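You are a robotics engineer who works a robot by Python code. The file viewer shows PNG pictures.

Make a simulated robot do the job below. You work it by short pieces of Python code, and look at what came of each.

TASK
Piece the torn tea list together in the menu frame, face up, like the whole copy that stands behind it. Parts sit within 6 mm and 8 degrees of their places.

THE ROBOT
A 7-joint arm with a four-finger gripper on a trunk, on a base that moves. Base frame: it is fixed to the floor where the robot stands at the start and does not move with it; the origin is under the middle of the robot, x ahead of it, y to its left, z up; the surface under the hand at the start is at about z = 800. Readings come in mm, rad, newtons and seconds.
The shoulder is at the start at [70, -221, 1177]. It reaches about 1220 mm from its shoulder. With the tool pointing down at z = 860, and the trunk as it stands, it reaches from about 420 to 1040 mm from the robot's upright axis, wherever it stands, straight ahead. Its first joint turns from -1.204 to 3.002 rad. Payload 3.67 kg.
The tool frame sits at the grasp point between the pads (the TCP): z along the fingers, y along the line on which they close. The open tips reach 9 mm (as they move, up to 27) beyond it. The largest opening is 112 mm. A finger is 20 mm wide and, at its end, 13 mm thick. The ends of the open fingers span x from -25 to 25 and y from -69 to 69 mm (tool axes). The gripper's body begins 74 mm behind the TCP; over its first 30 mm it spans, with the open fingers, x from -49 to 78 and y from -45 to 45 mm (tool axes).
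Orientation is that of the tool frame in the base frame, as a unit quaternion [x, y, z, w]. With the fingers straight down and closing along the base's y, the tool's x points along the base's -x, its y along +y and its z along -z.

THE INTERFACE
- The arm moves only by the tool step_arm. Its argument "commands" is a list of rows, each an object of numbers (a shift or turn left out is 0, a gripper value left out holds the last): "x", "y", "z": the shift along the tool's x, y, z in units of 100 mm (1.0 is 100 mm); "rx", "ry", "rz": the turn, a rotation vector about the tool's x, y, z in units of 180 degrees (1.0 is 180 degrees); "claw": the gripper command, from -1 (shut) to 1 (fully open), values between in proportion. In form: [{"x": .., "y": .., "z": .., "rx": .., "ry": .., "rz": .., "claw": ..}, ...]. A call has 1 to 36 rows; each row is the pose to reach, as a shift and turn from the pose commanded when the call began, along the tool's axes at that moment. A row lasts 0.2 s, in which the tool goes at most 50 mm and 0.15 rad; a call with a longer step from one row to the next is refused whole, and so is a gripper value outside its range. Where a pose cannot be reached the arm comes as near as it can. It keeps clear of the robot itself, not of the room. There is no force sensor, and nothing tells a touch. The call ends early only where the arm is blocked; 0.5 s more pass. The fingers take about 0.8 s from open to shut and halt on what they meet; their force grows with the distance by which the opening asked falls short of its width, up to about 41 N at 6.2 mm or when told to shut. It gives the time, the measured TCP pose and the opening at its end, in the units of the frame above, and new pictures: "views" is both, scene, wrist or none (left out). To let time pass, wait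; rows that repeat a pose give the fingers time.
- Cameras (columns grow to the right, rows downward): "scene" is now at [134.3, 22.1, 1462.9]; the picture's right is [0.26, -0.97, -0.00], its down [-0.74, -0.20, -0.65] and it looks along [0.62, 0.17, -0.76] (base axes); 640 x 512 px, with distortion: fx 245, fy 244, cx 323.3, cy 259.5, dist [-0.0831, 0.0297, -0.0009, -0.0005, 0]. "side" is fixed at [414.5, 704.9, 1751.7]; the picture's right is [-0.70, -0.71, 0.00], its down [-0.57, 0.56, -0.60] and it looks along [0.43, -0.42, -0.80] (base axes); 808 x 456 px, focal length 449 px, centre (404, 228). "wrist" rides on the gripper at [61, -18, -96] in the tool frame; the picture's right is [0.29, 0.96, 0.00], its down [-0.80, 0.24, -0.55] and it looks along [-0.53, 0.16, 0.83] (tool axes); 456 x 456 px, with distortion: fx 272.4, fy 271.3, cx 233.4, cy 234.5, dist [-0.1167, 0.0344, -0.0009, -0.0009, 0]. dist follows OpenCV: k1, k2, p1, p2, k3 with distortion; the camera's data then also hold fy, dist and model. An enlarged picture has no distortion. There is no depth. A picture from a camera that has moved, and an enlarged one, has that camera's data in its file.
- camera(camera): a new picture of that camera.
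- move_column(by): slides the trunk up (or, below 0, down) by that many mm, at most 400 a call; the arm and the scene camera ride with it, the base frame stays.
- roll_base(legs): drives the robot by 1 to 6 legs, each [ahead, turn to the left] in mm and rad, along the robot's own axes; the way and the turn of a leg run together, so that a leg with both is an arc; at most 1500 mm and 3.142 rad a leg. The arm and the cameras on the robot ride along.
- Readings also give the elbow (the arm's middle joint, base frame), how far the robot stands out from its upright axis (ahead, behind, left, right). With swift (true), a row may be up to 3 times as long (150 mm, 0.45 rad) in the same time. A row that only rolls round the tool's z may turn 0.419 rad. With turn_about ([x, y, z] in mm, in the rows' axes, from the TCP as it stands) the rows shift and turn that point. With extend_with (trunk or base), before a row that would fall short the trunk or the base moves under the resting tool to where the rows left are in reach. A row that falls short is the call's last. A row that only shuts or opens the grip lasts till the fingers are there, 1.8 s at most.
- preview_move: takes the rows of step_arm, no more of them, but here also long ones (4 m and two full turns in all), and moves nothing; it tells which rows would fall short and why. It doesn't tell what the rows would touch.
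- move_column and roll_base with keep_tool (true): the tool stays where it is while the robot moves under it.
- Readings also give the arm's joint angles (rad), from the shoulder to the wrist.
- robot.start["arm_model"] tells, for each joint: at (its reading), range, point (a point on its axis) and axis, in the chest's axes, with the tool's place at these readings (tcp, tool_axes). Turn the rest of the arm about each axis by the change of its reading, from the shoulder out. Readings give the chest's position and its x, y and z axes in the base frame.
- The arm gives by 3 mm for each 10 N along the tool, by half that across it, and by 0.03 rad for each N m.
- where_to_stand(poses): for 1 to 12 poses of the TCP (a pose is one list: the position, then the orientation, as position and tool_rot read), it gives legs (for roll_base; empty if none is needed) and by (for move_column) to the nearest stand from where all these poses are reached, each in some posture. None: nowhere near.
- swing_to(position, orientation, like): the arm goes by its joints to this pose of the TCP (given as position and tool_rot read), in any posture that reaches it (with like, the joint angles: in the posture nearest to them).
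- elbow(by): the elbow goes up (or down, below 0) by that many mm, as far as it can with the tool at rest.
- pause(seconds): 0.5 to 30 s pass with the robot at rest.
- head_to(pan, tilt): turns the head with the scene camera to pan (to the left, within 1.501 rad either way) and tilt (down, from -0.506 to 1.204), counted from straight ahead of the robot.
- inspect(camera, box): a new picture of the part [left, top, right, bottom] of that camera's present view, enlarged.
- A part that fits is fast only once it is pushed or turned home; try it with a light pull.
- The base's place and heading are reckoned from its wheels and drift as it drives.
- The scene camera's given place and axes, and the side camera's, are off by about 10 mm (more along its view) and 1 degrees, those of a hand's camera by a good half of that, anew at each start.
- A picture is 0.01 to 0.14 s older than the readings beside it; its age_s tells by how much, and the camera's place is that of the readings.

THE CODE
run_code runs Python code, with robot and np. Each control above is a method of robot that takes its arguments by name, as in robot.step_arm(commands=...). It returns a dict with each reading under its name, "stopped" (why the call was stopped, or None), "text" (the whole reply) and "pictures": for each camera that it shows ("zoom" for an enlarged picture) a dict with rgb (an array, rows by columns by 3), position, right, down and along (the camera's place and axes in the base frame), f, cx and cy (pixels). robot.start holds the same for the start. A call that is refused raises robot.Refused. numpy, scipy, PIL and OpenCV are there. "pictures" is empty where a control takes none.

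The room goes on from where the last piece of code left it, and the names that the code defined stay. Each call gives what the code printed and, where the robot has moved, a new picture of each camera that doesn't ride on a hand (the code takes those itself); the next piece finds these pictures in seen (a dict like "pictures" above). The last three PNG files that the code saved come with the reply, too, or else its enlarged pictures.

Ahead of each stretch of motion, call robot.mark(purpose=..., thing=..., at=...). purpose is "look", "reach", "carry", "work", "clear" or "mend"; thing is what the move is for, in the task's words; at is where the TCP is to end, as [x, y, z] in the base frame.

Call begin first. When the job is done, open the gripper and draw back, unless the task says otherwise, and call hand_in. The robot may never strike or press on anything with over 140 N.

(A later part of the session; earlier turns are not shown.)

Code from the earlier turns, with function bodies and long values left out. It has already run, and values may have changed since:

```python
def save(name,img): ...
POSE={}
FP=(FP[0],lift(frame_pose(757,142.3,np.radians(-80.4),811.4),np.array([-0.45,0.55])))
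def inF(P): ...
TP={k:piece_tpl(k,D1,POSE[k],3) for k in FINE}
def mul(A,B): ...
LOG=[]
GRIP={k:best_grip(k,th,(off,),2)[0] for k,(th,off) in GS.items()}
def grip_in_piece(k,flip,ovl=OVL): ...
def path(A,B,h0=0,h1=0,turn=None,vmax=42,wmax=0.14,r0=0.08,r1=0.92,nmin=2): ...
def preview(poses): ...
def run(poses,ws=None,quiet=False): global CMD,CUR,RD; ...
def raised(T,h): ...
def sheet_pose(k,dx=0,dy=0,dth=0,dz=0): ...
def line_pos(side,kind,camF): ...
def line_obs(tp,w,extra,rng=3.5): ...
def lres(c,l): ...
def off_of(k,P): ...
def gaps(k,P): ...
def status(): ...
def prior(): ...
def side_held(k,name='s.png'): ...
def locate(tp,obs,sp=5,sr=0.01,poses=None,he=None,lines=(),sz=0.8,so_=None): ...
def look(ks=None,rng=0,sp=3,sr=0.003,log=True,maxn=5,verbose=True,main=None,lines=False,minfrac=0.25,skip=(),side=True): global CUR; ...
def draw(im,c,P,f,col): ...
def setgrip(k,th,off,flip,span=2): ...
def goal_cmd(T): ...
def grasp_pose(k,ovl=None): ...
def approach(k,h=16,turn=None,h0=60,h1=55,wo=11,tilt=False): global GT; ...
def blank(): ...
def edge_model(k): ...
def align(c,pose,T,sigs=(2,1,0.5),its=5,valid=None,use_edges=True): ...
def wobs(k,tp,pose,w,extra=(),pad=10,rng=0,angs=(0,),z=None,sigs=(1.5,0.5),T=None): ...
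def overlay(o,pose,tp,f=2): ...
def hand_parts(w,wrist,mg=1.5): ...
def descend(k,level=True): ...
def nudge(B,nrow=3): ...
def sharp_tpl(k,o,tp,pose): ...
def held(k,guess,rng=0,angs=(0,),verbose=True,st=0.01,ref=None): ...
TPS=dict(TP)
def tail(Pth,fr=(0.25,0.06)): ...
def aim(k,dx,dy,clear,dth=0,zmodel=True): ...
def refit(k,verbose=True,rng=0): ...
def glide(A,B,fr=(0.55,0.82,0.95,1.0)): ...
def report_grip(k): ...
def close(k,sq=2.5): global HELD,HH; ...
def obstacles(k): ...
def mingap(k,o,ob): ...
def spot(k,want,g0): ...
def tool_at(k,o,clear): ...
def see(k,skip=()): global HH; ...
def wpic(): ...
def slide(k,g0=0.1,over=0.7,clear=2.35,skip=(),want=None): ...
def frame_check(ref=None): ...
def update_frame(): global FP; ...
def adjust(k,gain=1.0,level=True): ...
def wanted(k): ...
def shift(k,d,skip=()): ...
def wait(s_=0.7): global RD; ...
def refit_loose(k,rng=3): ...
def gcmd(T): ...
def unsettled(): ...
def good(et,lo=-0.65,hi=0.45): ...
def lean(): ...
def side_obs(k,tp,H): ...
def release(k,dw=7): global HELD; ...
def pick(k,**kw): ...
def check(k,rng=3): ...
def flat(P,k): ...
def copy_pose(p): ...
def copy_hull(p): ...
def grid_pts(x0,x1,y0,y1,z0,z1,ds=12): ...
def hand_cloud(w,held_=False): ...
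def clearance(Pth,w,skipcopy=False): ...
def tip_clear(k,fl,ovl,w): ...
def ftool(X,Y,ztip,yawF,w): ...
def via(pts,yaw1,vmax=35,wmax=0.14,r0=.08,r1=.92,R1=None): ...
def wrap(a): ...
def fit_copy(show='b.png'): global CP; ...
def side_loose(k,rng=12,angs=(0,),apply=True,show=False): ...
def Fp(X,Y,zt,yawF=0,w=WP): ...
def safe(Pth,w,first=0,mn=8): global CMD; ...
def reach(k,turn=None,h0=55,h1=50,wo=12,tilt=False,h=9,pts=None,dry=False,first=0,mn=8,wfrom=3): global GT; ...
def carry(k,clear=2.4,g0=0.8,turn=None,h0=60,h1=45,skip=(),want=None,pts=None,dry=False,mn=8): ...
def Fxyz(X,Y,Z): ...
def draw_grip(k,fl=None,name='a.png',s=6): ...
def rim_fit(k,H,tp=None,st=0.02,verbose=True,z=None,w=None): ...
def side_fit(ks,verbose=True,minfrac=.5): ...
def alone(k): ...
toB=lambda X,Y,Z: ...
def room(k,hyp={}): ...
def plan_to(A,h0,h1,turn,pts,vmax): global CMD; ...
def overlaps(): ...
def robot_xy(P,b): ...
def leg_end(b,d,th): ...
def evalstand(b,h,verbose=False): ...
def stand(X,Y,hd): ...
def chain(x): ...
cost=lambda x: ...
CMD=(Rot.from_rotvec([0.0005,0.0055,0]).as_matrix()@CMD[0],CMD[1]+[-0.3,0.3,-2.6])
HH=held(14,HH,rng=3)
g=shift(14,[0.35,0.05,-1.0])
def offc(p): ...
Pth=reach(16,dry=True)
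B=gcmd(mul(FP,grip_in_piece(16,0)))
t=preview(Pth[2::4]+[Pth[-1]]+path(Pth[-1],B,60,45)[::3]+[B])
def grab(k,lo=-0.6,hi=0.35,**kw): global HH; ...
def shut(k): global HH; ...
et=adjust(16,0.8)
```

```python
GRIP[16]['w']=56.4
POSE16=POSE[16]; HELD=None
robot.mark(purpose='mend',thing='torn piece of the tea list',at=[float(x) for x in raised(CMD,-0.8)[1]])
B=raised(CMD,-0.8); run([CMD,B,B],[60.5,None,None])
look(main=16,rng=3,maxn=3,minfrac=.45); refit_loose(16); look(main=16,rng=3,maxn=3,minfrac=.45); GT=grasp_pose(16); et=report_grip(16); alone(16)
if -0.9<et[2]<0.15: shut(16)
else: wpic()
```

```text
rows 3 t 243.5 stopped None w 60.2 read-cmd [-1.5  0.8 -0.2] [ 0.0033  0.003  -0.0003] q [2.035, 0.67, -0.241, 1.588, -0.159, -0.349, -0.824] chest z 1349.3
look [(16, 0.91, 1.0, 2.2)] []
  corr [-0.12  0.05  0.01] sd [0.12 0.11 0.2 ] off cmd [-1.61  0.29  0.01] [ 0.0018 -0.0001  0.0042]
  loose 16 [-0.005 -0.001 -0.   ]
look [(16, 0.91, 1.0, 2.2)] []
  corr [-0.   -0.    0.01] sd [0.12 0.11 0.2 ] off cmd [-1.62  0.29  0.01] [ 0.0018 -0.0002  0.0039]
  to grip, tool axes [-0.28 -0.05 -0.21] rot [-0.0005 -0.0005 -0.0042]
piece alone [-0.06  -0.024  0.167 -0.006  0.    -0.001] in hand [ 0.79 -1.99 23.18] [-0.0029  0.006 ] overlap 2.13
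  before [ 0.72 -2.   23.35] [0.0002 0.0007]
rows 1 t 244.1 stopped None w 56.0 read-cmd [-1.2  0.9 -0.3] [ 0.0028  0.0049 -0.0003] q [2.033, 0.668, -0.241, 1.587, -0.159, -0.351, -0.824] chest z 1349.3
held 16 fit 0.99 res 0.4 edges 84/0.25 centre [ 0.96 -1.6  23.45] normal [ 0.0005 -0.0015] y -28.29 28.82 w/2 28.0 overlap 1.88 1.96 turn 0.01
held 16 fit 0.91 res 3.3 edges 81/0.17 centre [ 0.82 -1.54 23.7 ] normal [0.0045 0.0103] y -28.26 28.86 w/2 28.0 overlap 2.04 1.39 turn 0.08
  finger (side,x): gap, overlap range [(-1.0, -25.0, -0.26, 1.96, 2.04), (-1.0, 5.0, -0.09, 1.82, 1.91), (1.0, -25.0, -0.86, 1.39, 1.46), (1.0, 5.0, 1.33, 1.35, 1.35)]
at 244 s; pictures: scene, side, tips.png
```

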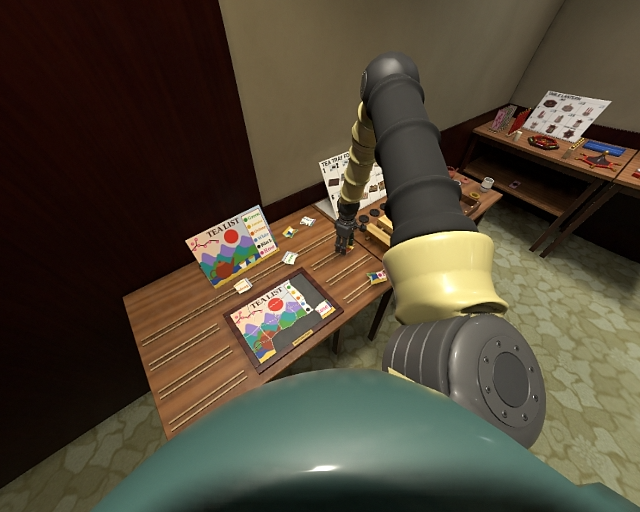

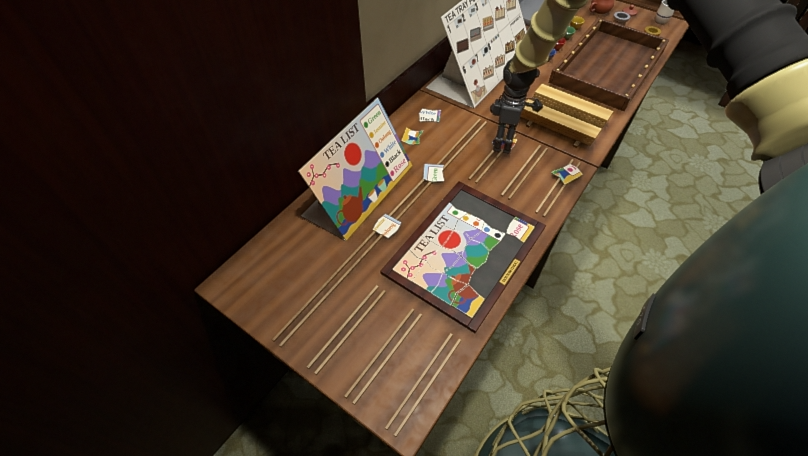

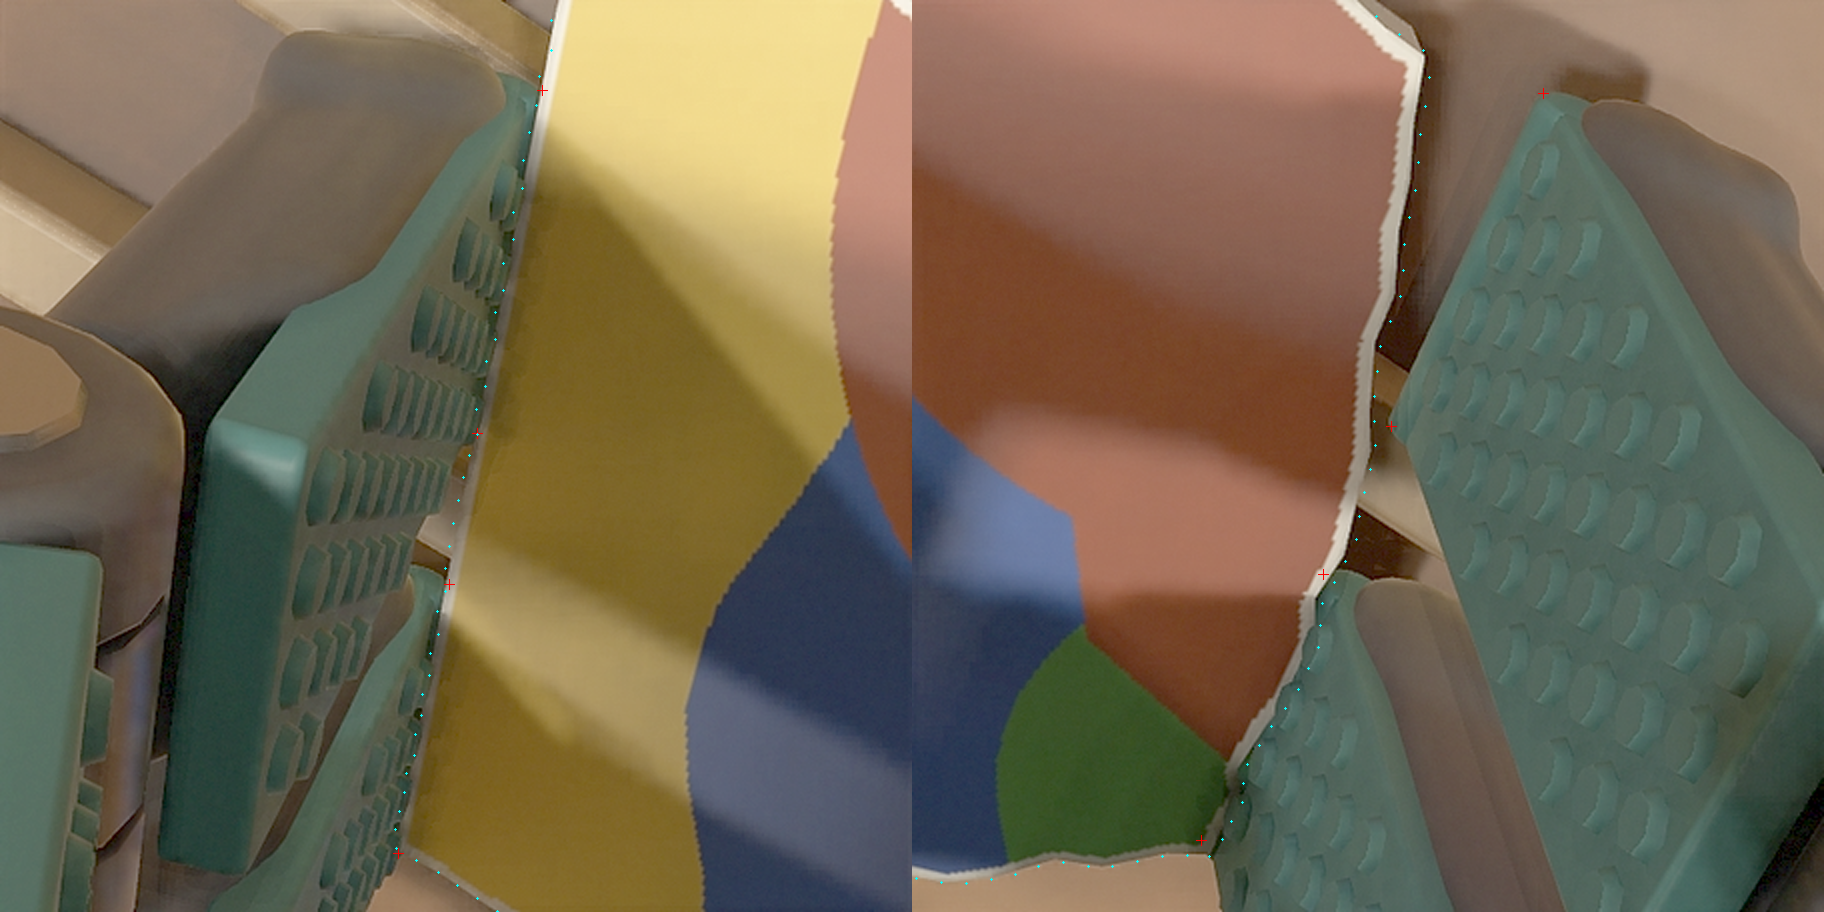

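```python
update_frame(); side_fit([17,4,6,8,14,11,1])
print(room(16))
o=carry(16,clear=3.5,g0=0.45,want=np.array([-1.0,0.3])); overlaps(); wpic()
```

```text
frame shift [-0.57  0.24] turn -0.008 edges 7
  side 17 [0.64 0.88 0.11] -> [0.64 0.87 0.11] res 1.7 fit 1.0 frac 1.0
  side 4 [-1.28  1.94  0.25] -> [-1.28  1.93  0.25] res 2.5 fit 1.0 frac 1.0
  side 6 [-0.93  0.16 -0.35] -> [-0.93  0.16 -0.35] res 4.3 fit 1.0 frac 1.0
  side 8 [-0.8   2.51  0.28] -> [-0.8   2.49  0.27] res 4.1 fit 1.0 frac 1.0
  side 14 [-0.37 -0.14  1.19] -> [-0.37  0.13  1.18] res 2.1 fit 0.98 frac 1.0
  side 11 [-0.39  0.19  0.47] -> [-0.39  0.25  0.5 ] res 2.9 fit 1.0 frac 1.0
  side 1 [-1.04 -0.23  0.51] -> [-1.04 -0.22  0.51] res 3.5 fit 0.99 frac 1.0
(array([ 1.16, -0.16, -0.  ]), np.float64(0.9))
  target [0.57 0.44 0.16] gap 0.45
  rows 23 clearance {'copy': 168, 'wall': 308, 'card': 1000000000}
rows 23 t 249.0 stopped None w 56.0 read-cmd [ 0.1 -0.1  0.9] [0.0023 0.0059 0.0022] q [1.943, 0.349, 0.293, 2.299, 0.894, 0.517, 0.59] chest z 1349.6
held 16 fit 0.97 res 2.6 edges 98/0.17 centre [ 1.01 -1.53 23.32] normal [0.0014 0.0078] y -28.19 28.89 w/2 28.0 overlap 2.28 1.81 turn -0.14
  side not usable None
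look [(17, 0.96, 0.92, 2.8), (8, 0.99, 1.0, 2.5), (13, 0.99, 0.62, 8.7), (4, 0.99, 0.28, 1.9), (1, 0.99, 0.73, 1.7)] [('Bout', 12, 0.11)]
  corr [1.85 2.39 1.54] sd [0.03 0.03 0.06] off cmd [-1.34  1.53  1.54] [0.0041 0.0043 0.0004]
  piece off [-0.81  0.69  6.99  0.33] gaps {'B': 1.54, 8: 3.84, 17: -0.98, 4: 1.8, 6: 0.96} tips above faces 4.72 5.17 bottom 2.56 3.41
held 16 fit 0.97 res 2.7 edges 98/0.17 centre [ 1.01 -1.54 23.32] normal [0.0011 0.0073] y -28.2 28.89 w/2 28.0 overlap 2.26 1.83 turn -0.0
  side not usable None
look [(17, 0.96, 0.91, 2.6), (8, 0.99, 1.0, 2.3), (13, 0.99, 0.62, 8.7), (4, 0.99, 0.28, 1.9), (1, 0.99, 0.72, 1.8)] [('Bout', 12, 0.11)]
  corr [0.03 0.02 1.6 ] sd [0.03 0.03 0.06] off cmd [-1.31  1.55  1.6 ] [0.004  0.0042 0.0003]
  piece off [-0.82  0.71  7.05  0.33] gaps {'B': 1.57, 8: 3.81, 17: -1.0, 4: 1.77, 6: 0.95} tips above faces 4.78 5.22 bottom 2.63 3.47
  finger (side,x): gap, overlap range [(-1.0, -25.0, -0.2, 2.24, 2.26), (-1.0, 5.0, -0.1, 2.21, 2.23), (1.0, -25.0, -0.89, 1.83, 1.85), (1.0, 5.0, 1.23, 1.83, 1.83)]
at 250 s; pictures: scene, side, w.png
```

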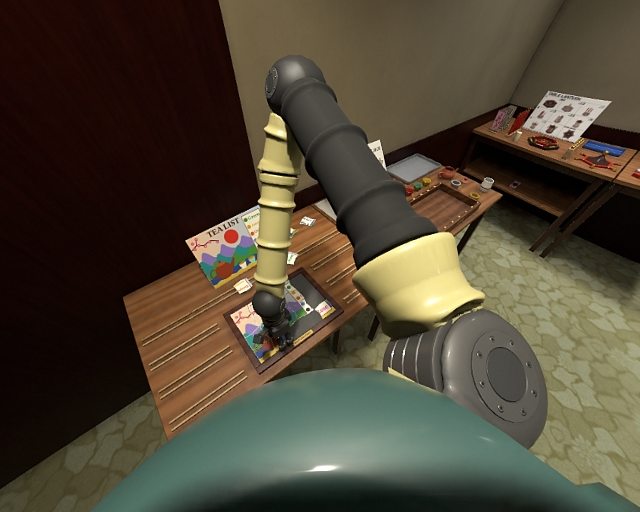

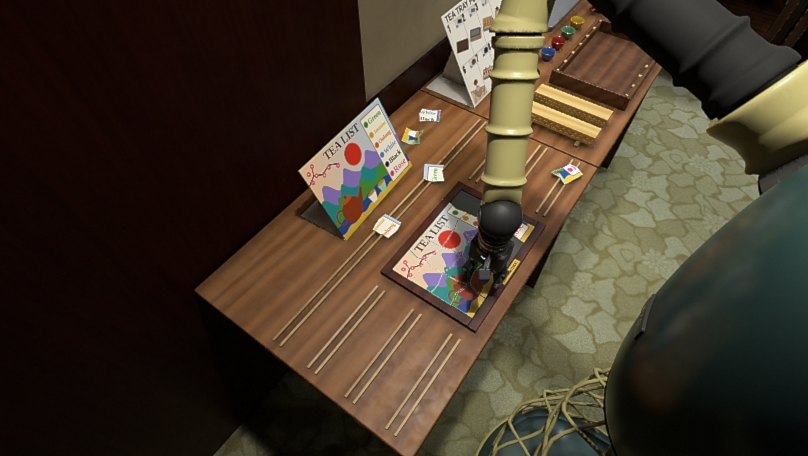

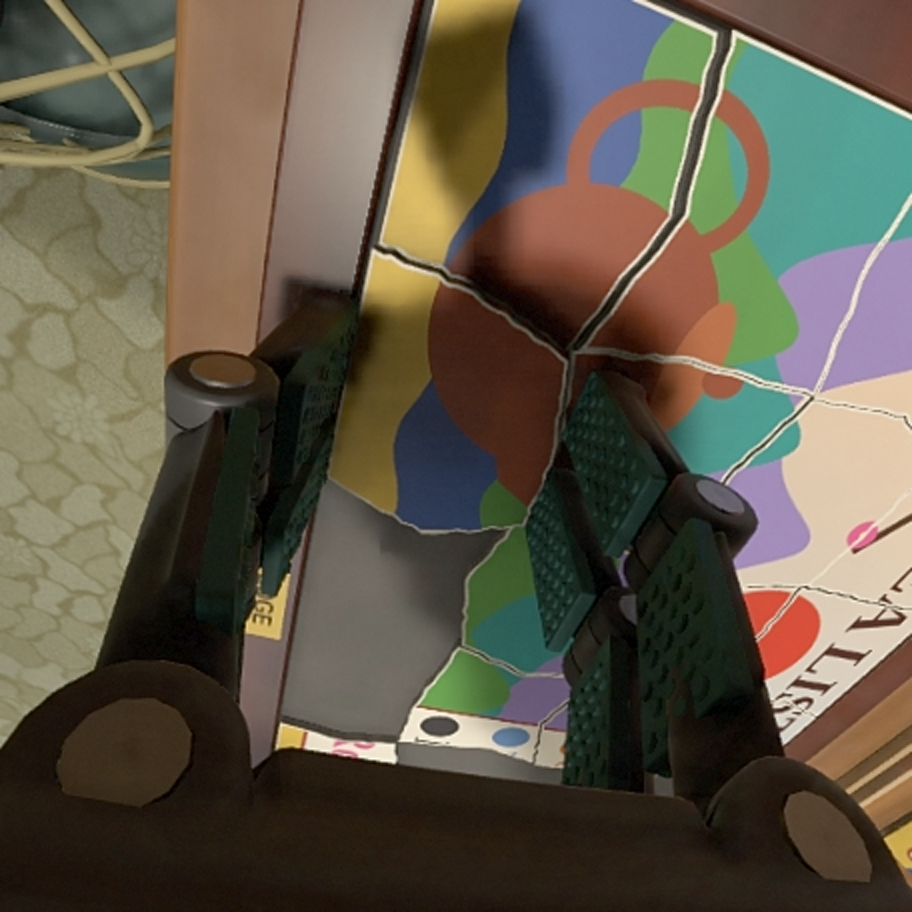

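```python
g=shift(16,[1.2,-0.35,-1.4])
if min(g.values())>0.0 and g['B']>0.3 and g[17]<0.8:
    release(16,dw=6); P=check(16); print(flat(P,16))
else: wpic()
```

```text
rows 3 t 250.9 stopped None w 56.0 read-cmd [0.8 1.5 0.8] [0.0051 0.0062 0.0022] q [1.939, 0.351, 0.293, 2.297, 0.888, 0.518, 0.592] chest z 1348.5
held 16 fit 0.97 res 2.5 edges 98/0.17 centre [ 0.98 -1.53 23.38] normal [0.0019 0.0076] y -28.19 28.89 w/2 28.0 overlap 2.22 1.76 turn 0.0
  side not usable None
look [(17, 0.95, 0.92, 3.4), (8, 0.99, 0.99, 2.3), (13, 0.99, 0.62, 8.7), (4, 0.99, 0.29, 2.3), (1, 0.99, 0.7, 2.0)] [('Bout', 12, 0.1)]
  corr [-0.23  0.19  1.12] sd [0.03 0.03 0.06] off cmd [-1.54  1.75  1.12] [0.0044 0.004  0.0004]
  piece off [0.18 0.15 5.11 0.33] gaps {'B': 1.01, 8: 4.8, 17: 0.02, 4: 2.31, 6: 0.87} tips above faces 2.9 3.34 bottom 0.7 1.5
rows 1 t 252.2 stopped None w 62.4 read-cmd [-0.   0.8  1.7] [ 0.0015 -0.0013 -0.0006] q [1.936, 0.353, 0.295, 2.297, 0.883, 0.527, 0.595] chest z 1348.5
placed 16 fit 0.98 side None off [-0.01  0.56  0.82 -0.04] face z 0.51 1.13 gaps {'B': 1.6, 8: 4.31, 17: -0.24, 4: 1.97, 6: 0.65}
True
at 252 s; pictures: scene, side, w.png
```

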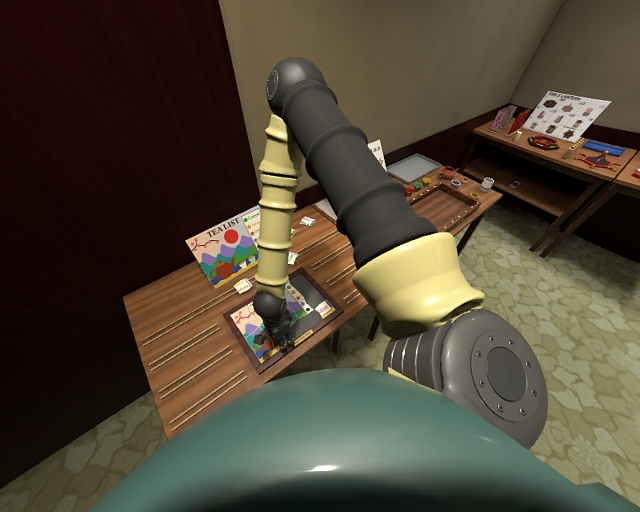

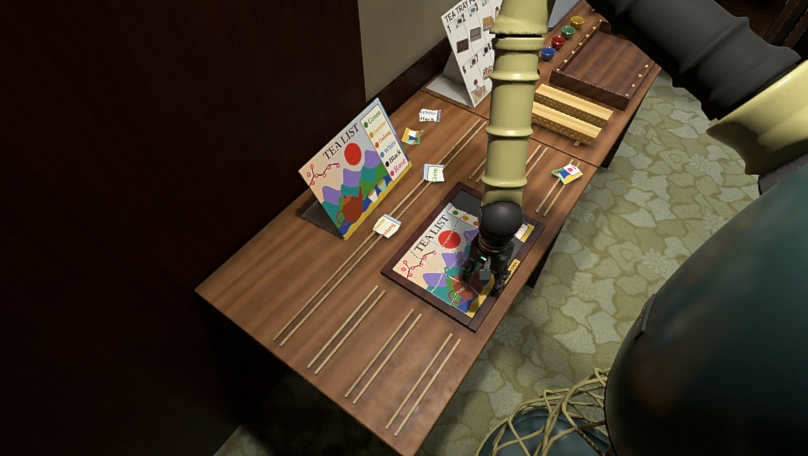

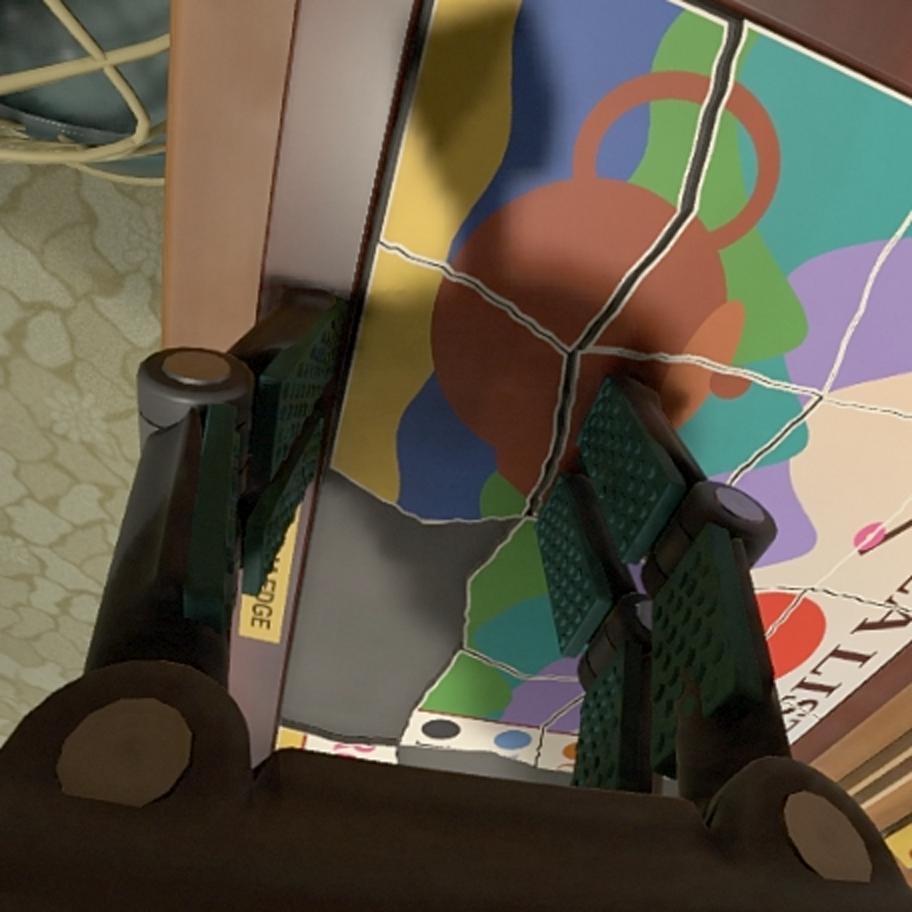

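```python
def offc(p):
    X=inF(np.asarray(p)[None])[0,0]; return np.array([-1.45,1.05-0.0019*X,1.0-0.0036*X])
look(rng=3,lines=True,log=False,verbose=False)
OVL=1.8
for fl in (0,1):
  for off in (-7,-4,0):
    setgrip(19,89,off,fl); G=gcmd(grasp_pose(19)); _c=CMD; CMD=raised(G,40); print('   ',clearance([G],GRIP[19]['w']+12)); CMD=_c
setgrip(19,89,-7,1)
pts19=[Fxyz(-40,-66,64),Fxyz(130,70,78),Fxyz(268,250,76),Fxyz(272,345,52)]
try: Pth=reach(19,pts=pts19,dry=True)
except Exception as e: print(e)
save('a.png',np.hstack([draw_grip(19,name=None)]))
```

```text
19 th 89.5 off -7 w 54.8 stab 50 cover 18 [-25.  25.] [-25.  25.] yaw 120 -> -81 rim clearance 127.3 -15.4
    {'copy': 50, 'wall': 52, 'card': 144}
19 th 90.8 off -4 w 55.3 stab 1 cover 13 [24. 25.] [-9. 25.] yaw 122 -> -80 rim clearance 130.1 -15.7
    {'copy': 47, 'wall': 52, 'card': 147}
19 th 91.0 off 0 w 56.3 stab 2 cover -5 [23. 25.] [ 5. 25.] yaw 122 -> -79 rim clearance 133.9 -16.0
    {'copy': 43, 'wall': 54, 'card': 151}
19 th 89.5 off -7 w 54.8 stab 50 cover 18 [-25.  25.] [-25.  25.] yaw -60 -> 99 rim clearance 127.3 -15.4
    {'copy': 31, 'wall': 56, 'card': 161}
19 th 90.8 off -4 w 55.3 stab 1 cover 13 [24. 25.] [-9. 25.] yaw -58 -> 100 rim clearance 130.1 -15.7
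    {'copy': 29, 'wall': 56, 'card': 163}
19 th 91.0 off 0 w 56.3 stab 2 cover -5 [23. 25.] [ 5. 25.] yaw -58 -> 101 rim clearance 133.9 -16.0
    {'copy': 25, 'wall': 58, 'card': 167}
19 th 89.5 off -7 w 54.8 stab 50 cover 18 [-25.  25.] [-25.  25.] yaw -60 -> 99 rim clearance 127.3 -15.4
[[-58, -79, 38, -80], [-46, -70, 57, -80], [-18, -49, 72, -80], [14, -25, 77, -79], [45, 0, 79, -78], [77, 25, 79, -76], [107, 51, 78, -74], [138, 77, 77, -72], [167, 105, 77, -70], [196, 133, 78, -67], [222, 163, 78, -65], [245, 196, 78, -63], [263, 232, 77, -62], [273, 271, 74, -60], [274, 311, 68, -60], [273, 345, 53, -60], [274, 357, 32, -60], [274, 359, 25, -60], [274, 359, 21, -60], [274, 359, 18, -60], [274, 359, 16, -60], [274, 359, 16, -60], [274, 359, 16, -60]]
  rows 23 clearance {'copy': 30, 'wall': 56, 'card': 161}
at 252 s; pictures: scene, side, a.png
```

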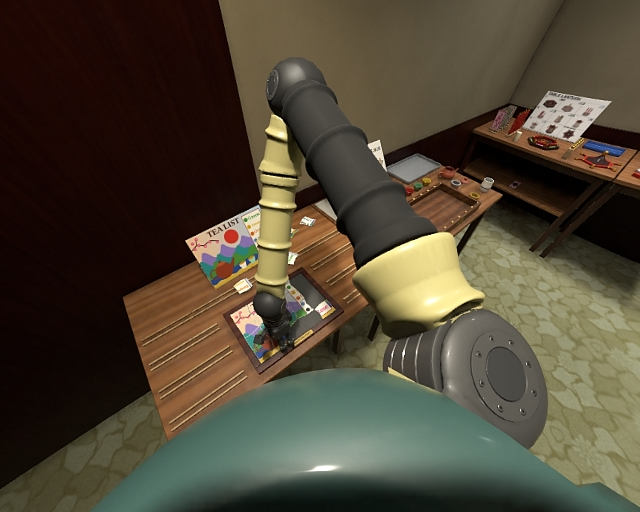

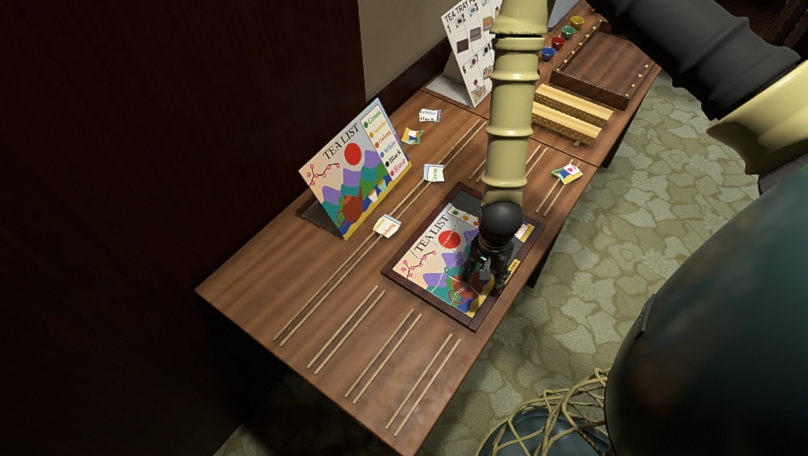

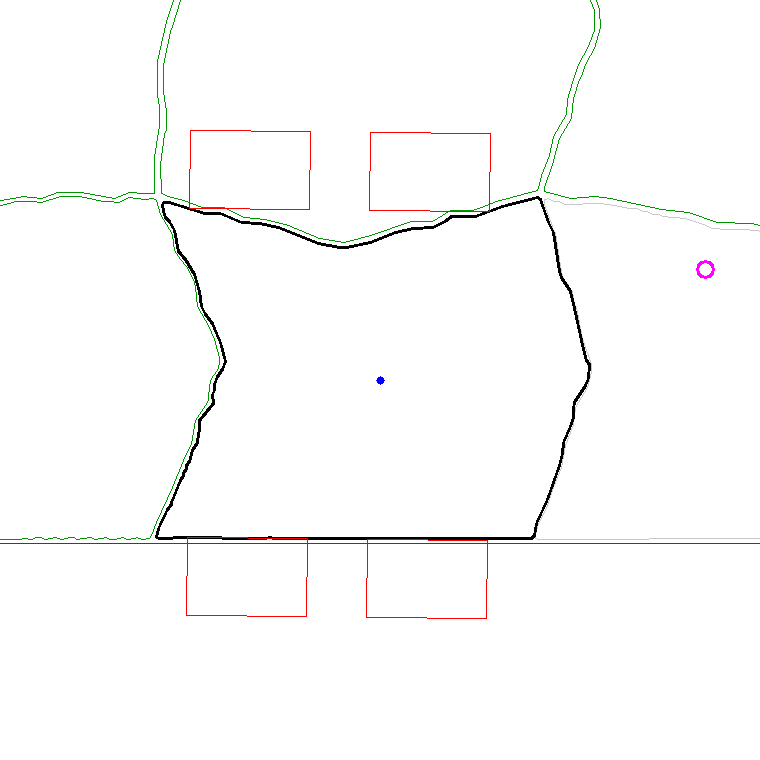

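```python
B=gcmd(mul(FP,grip_in_piece(19,1)))
_c=CMD; CMD=Pth[-1]
pts19b=[Fxyz(275,343,52),Fxyz(262,235,76),Fxyz(130,50,78),Fxyz(8,-70,58)]
Pc=plan_to(raised(B,9),0,0,1,pts19b,40); print(len(Pc),clearance(Pc,56)); CMD=_c
t=preview(Pth[2::4]+[Pth[-1]]+Pc[::2]+[B]); print(t)
if 'every row' in t: grab(19,pts=pts19,lo=-0.45,hi=0.25)
```

```text
27 {'copy': 31, 'wall': 56, 'card': 159}
every row is in reach
  rows 23 clearance {'copy': 30, 'wall': 56, 'card': 161}
rows 23 t 257.0 stopped None w 66.4 read-cmd [-0.3 -0.7 -2.1] [ 0.0012  0.0062 -0.0019] q [1.651, 0.148, -0.531, 0.991, 0.738, -0.826, 0.527] chest z 1344.0
look [(19, 0.96, 1.0, 0.4)] []
  corr [-0.12 -1.82 -1.14] sd [0.08 0.08 0.15] off cmd [-1.59 -0.28 -1.14] [0.001  0.0004 0.0004]
  to grip, tool axes [ 0.63  0.53 -1.16] rot [ 0.0038 -0.0034 -0.0004]
look [(19, 0.96, 1.0, 0.4)] []
  corr [-0.07  0.06 -1.11] sd [0.08 0.08 0.15] off cmd [-1.66 -0.22 -1.11] [0.0009 0.0005 0.0004]
  to grip, tool axes [ 0.54  0.56 -1.12] rot [ 0.0038 -0.0034 -0.0004]
('lean', array([ 0.0004, -0.0005]), 'chest', [185.9, 266.9, 1344.0])
piece alone [-0.     0.004 -0.007 -0.001 -0.    -0.   ] in hand [ 7.58  1.61 22.57] [-0.0005 -0.0046] overlap 2.93
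at 258 s; pictures: scene, side, w.png
```

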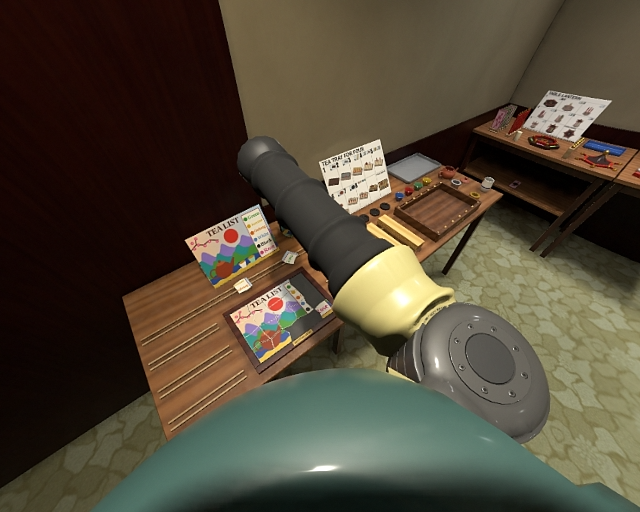

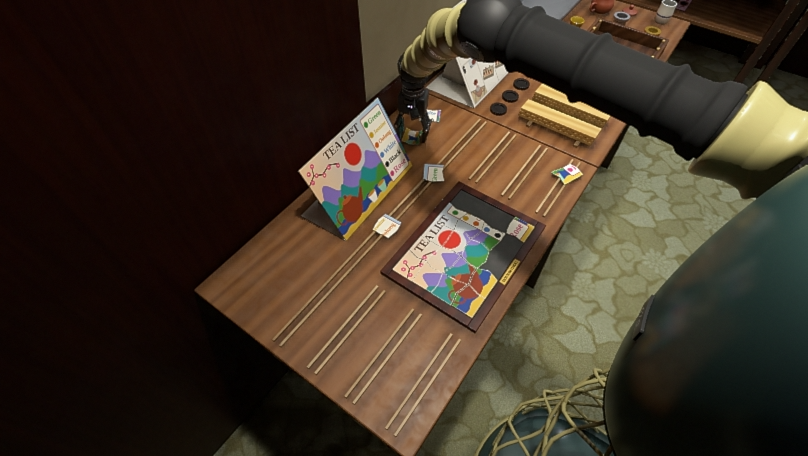

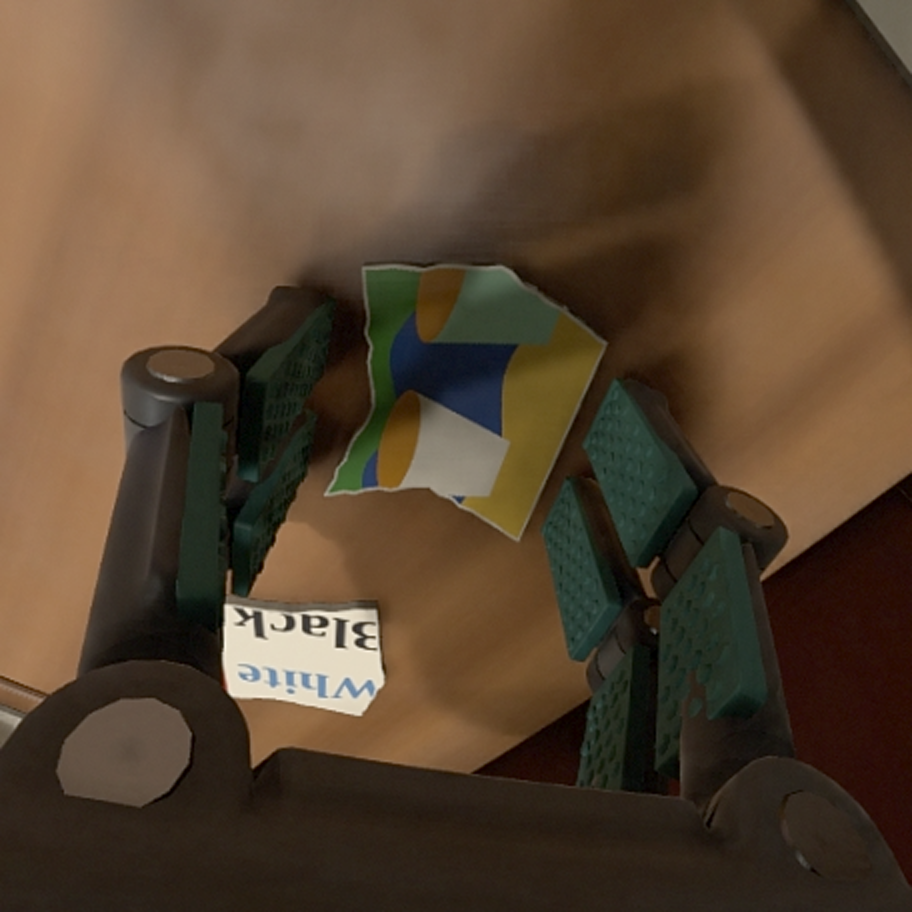

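```python
shut(19)
```

```text
before [ 7.58  1.61 22.56] [-0.0016 -0.0049]
rows 1 t 258.5 stopped None w 54.7 read-cmd [-0.4  0.3 -0.3] [ 0.002   0.0035 -0.0019] q [1.655, 0.148, -0.531, 0.995, 0.738, -0.822, 0.524] chest z 1344.0
held 19 fit 0.98 res 0.2 edges 95/0.09 centre [ 7.63  0.98 23.42] normal [-0.0009 -0.0035] y -27.61 27.39 w/2 27.35 overlap 1.96 2.17 turn 0.13
held 19 fit 0.96 res 1.0 edges 95/0.09 centre [ 7.63  1.   23.49] normal [0.0037 0.0024] y -27.63 27.38 w/2 27.35 overlap 2.21 2.03 turn 0.06
  finger (side,x): gap, overlap range [(-1.0, -25.0, -0.28, 2.21, 2.21), (-1.0, 5.0, 0.34, 2.03, 2.03), (1.0, -25.0, -0.03, 2.01, 2.08), (1.0, 5.0, 0.05, 1.9, 1.97)]
at 259 s; pictures: scene, side, tips.png
```

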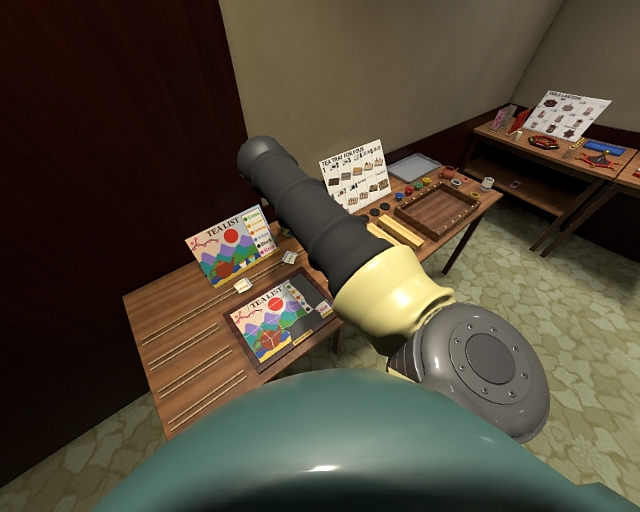

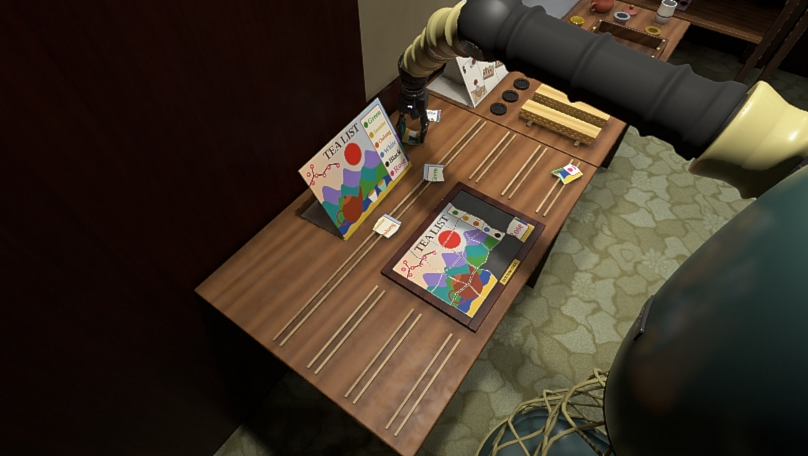

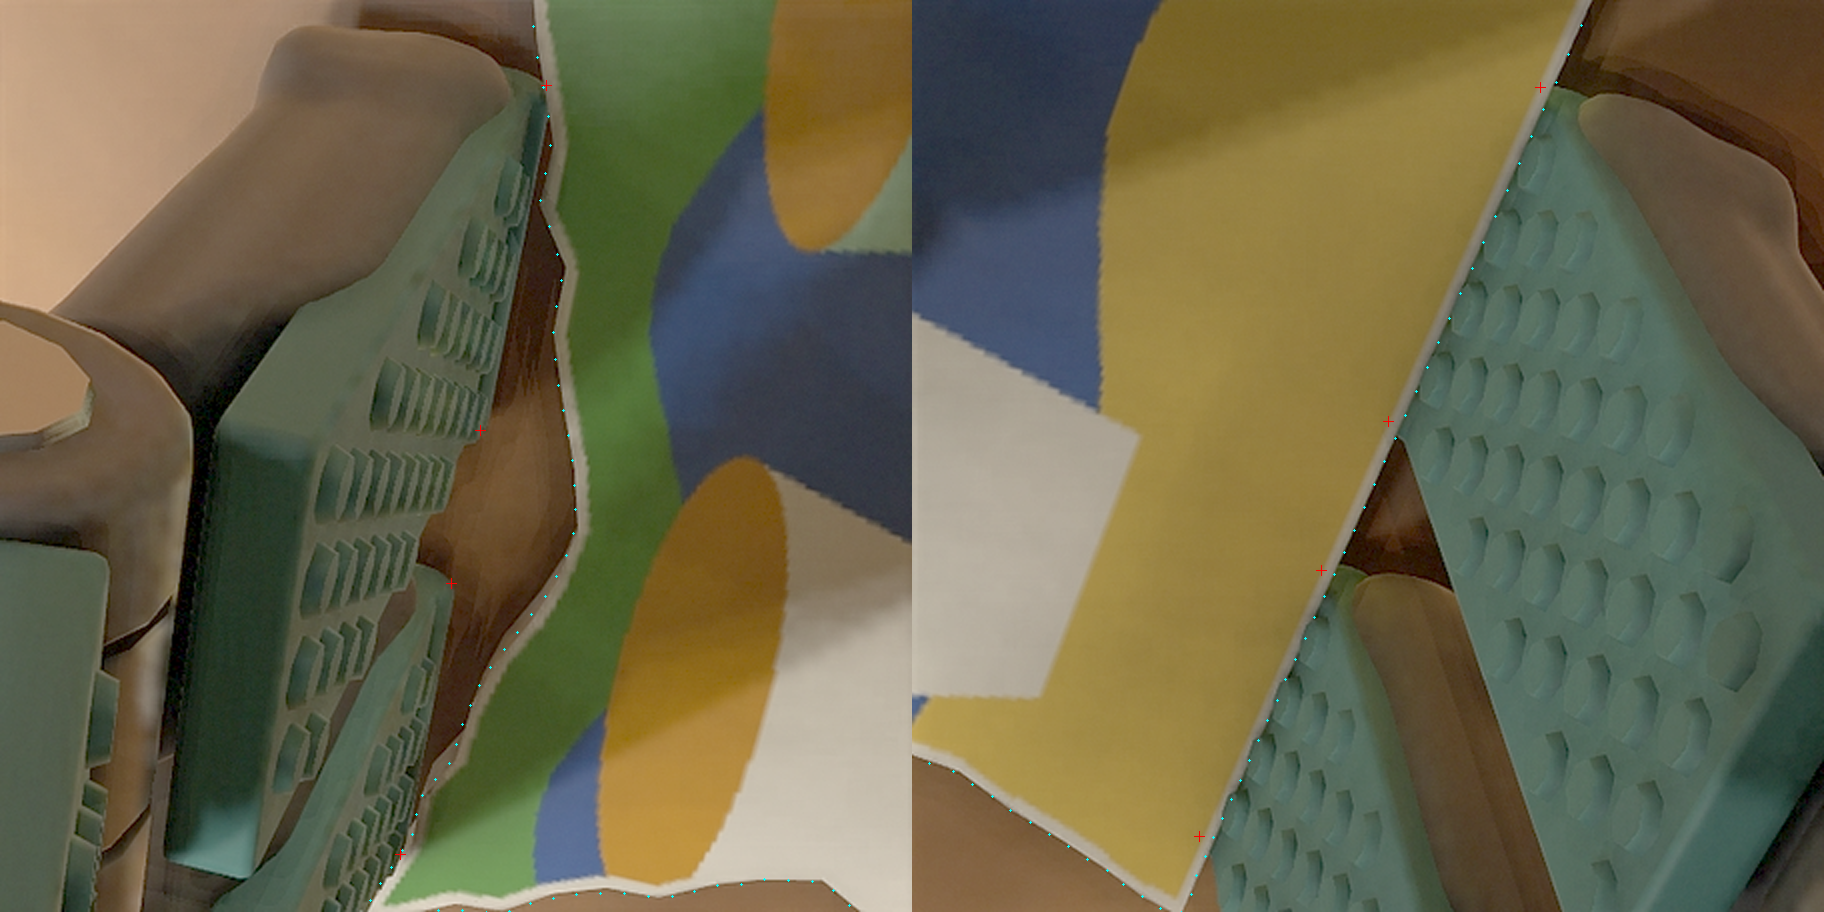

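```python
update_frame(); side_fit([17,16,4,6,1,5]); print(gaps(16,POSE[16]))
print(room(19))
o,g=spot(19,np.array([-1.0,0.]),0.45); print(o,g,'then 18:',room(18,{19:o}))
o=carry(19,clear=3.5,g0=0.45,want=np.array([-1.0,0.]),pts=pts19b,turn=1); overlaps(); wpic()
```

```text
frame shift [-0.57  0.24] turn -0.008 edges 7
  side 17 [0.64 0.87 0.11] -> [0.64 0.87 0.11] res 1.8 fit 0.99 frac 1.0
  side 16 [-0.01  0.56 -0.04] -> [ 0.35  0.66 -0.11] res 3.4 fit 0.99 frac 1.0
  side 4 [-1.28  1.93  0.25] -> [-1.28  1.93  0.25] res 2.4 fit 1.0 frac 1.0
  side 6 [-0.93  0.16 -0.35] -> [-0.93  0.16 -0.35] res 4.1 fit 1.0 frac 1.0
  side 1 [-1.04 -0.22  0.51] -> [-1.03 -0.24  0.5 ] res 4.0 fit 1.0 frac 1.0
  side 5 [ 0.21 -0.34 -0.5 ] -> [ 0.21 -0.34 -0.5 ] res 4.1 fit 0.99 frac 1.0
{'B': 1.69, 8: 4.43, 17: 0.11, 4: 1.83, 6: 0.39}
(array([ 1.38, -0.53, -0.09]), np.float64(0.64))
[ 0.74066368 -0.11298485 -0.21660411] 0.4501494643024073 then 18: (array([0.67, 0.07, 0.07]), np.float64(0.15))
  target [ 0.74 -0.11 -0.22] gap 0.45
  rows 31 clearance {'copy': 31, 'wall': 56, 'card': 159}
rows 31 t 265.0 stopped None w 54.7 read-cmd [0.8 0.1 1.1] [ 0.0028  0.0002 -0.0045] q [1.998, -0.021, -0.058, 2.306, -0.208, 0.311, -1.299] chest z 1349.8
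held 19 fit 0.95 res 3.5 edges 95/0.09 centre [ 7.74  0.97 23.42] normal [0.0014 0.0011] y -27.64 27.37 w/2 27.35 overlap 2.17 2.09 turn -0.02
  side 0.91 0.64 res 4.6 moved [-0.01  0.02 -0.03]
look [(6, 0.99, 0.4, 2.0), (16, 0.99, 0.72, 1.6), (11, 1.0, 0.58, 6.7), (13, 1.0, 0.55, 3.0), (17, 1.0, 0.6, 2.7)] [('Bout', 9, 0.01), ('Bin', 11, 0.0), ('Bout', 12, 0.07)]
  corr [0.73 1.23 0.8 ] sd [0.03 0.04 0.05] off cmd [-0.88  0.77  0.8 ] [ 0.0033  0.0001 -0.0029]
  piece off [ 1.17  0.39  5.35 -0.37] gaps {'B': 1.44, 4: 5.09, 6: -0.23, 1: 0.03, 16: 1.15} tips above faces 3.19 3.35 bottom 1.21 1.51
  finger (side,x): gap, overlap range [(-1.0, -25.0, -0.29, 2.17, 2.17), (-1.0, 5.0, 0.31, 2.1, 2.1), (1.0, -25.0, -0.02, 2.08, 2.11), (1.0, 5.0, 0.07, 2.04, 2.07)]
at 265 s; pictures: scene, side, w.png
```

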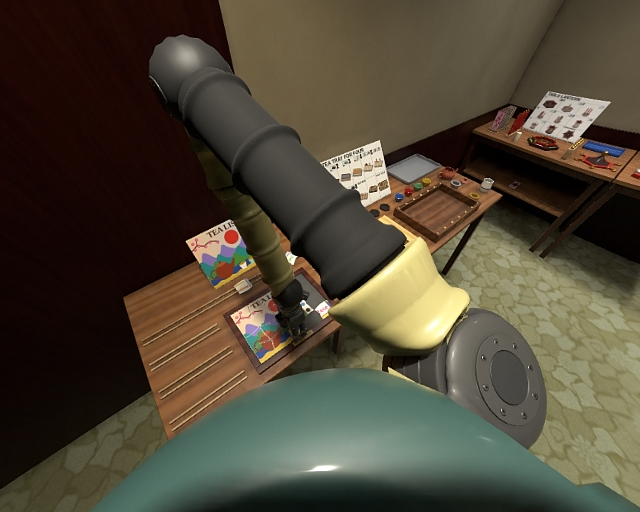

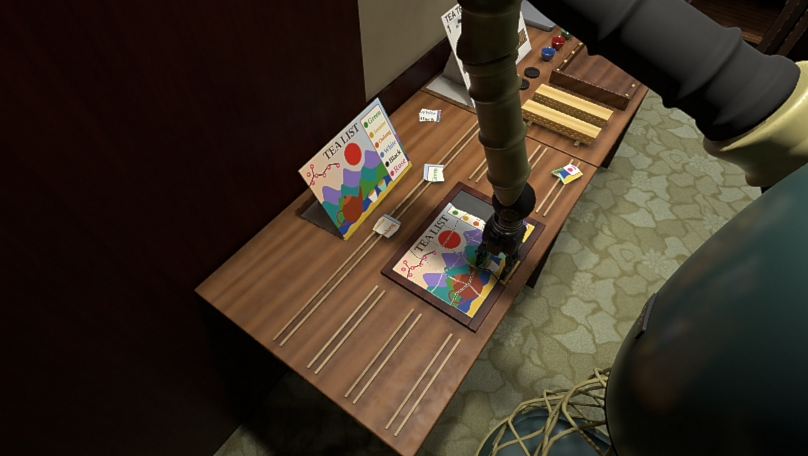

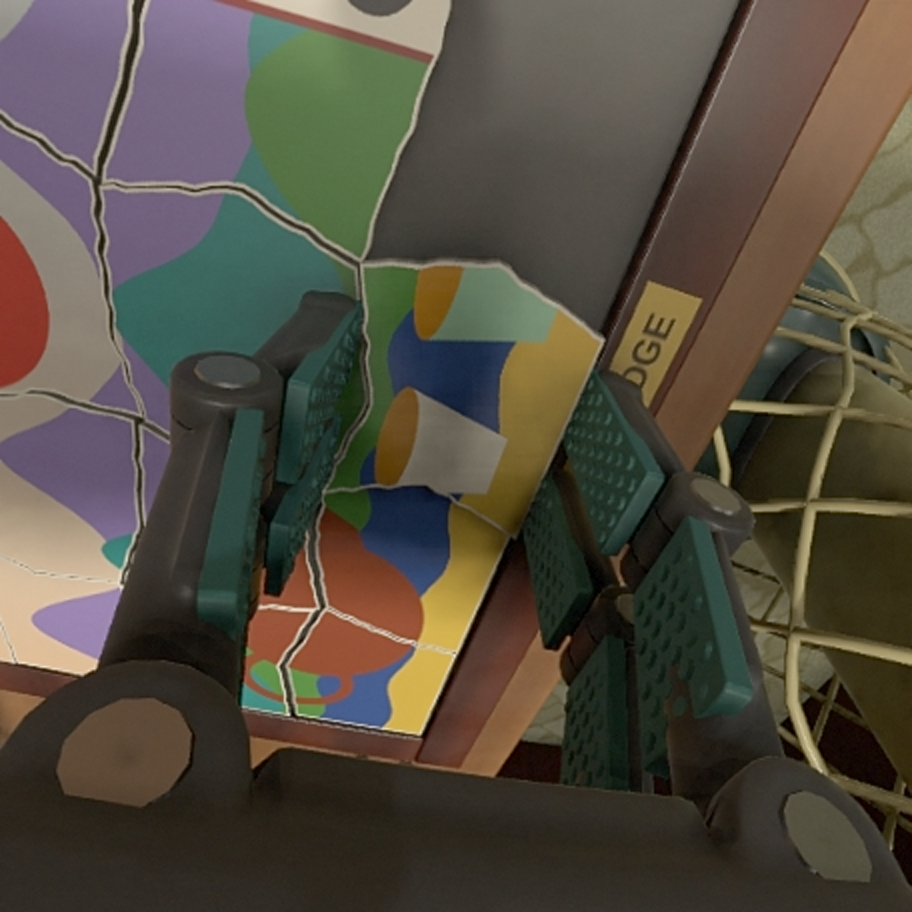

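```python
for x,y in [(0.5,-.3),(0.3,-.3),(0.3,-.1),(0.1,-.3),(0.1,-.1),(-0.1,-.2)]:
    print(x,y,gaps(19,sheet_pose(19,x,y,np.radians(-0.37))),room(18,{19:(x,y,-0.37)}))
print(room(18,{19:(-1.5,-.1,-0.2)}))
blank()
```

```text
0.5 -0.3 {'B': 0.75, 4: 5.1, 6: 0.66, 1: 0.86, 16: 0.24} (array([ 0.54, -0.3 , -0.09]), np.float64(0.26))
0.3 -0.3 {'B': 0.75, 4: 4.98, 6: 0.73, 1: 0.91, 16: 0.06} (array([ 0.44, -0.11,  0.01]), np.float64(0.34))
0.3 -0.1 {'B': 0.95, 4: 4.82, 6: 0.55, 1: 0.72, 16: 0.15} (array([ 0.46, -0.4 , -0.31]), np.float64(0.37))
0.1 -0.3 {'B': 0.75, 4: 4.86, 6: 0.81, 1: 0.96, 16: -0.12} (array([ 0.33, -0.23, -0.07]), np.float64(0.43))
0.1 -0.1 {'B': 0.95, 4: 4.7, 6: 0.63, 1: 0.77, 16: -0.03} (array([ 0.37, -0.36, -0.25]), np.float64(0.44))
-0.1 -0.2 {'B': 0.85, 4: 4.66, 6: 0.8, 1: 0.94, 16: -0.25} (array([ 0.27, -0.23,  0.  ]), np.float64(0.48))
(array([-0.78, -0.19,  0.13]), np.float64(0.73))
at 265 s; pictures: x.png
```

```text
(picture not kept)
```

```python
g=shift(19,[-0.85,-0.45,0.0])
if min(g.values())>-0.15 and g['B']>0.3 and g[6]>0.15 and g[16]<0.5:
    release(19,dw=6); P=check(19); print(flat(P,19))
else: wpic()
```

```text
rows 3 t 265.7 stopped None w 54.7 read-cmd [ 1.2 -0.5 -0. ] [ 0.0028  0.0002 -0.0045] q [1.998, -0.023, -0.056, 2.306, -0.206, 0.311, -1.297] chest z 1349.8
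held 19 fit 0.95 res 3.4 edges 95/0.09 centre [ 7.73  0.96 23.4 ] normal [0.0013 0.0006] y -27.65 27.36 w/2 27.35 overlap 2.17 2.12 turn 0.0
  side 0.91 0.64 res 5.4 moved [-0.02  0.03 -0.05]
look [(6, 0.99, 0.41, 2.0), (16, 0.99, 0.71, 1.6), (11, 1.0, 0.57, 6.8), (13, 1.0, 0.55, 2.7), (17, 1.0, 0.61, 2.7)] [('Bout', 8, 0.02), ('Bin', 11, 0.04), ('Bout', 12, 0.09)]
  corr [0.57 0.4  0.5 ] sd [0.04 0.04 0.05] off cmd [-0.31  1.17  0.5 ] [ 0.0034  0.0001 -0.0033]
  piece off [ 0.01  0.59  5.06 -0.39] gaps {'B': 1.63, 4: 4.1, 6: 0.02, 1: 0.24, 16: 0.12} tips above faces 2.89 3.05 bottom 0.93 1.21
at 266 s; pictures: scene, side, w.png
```

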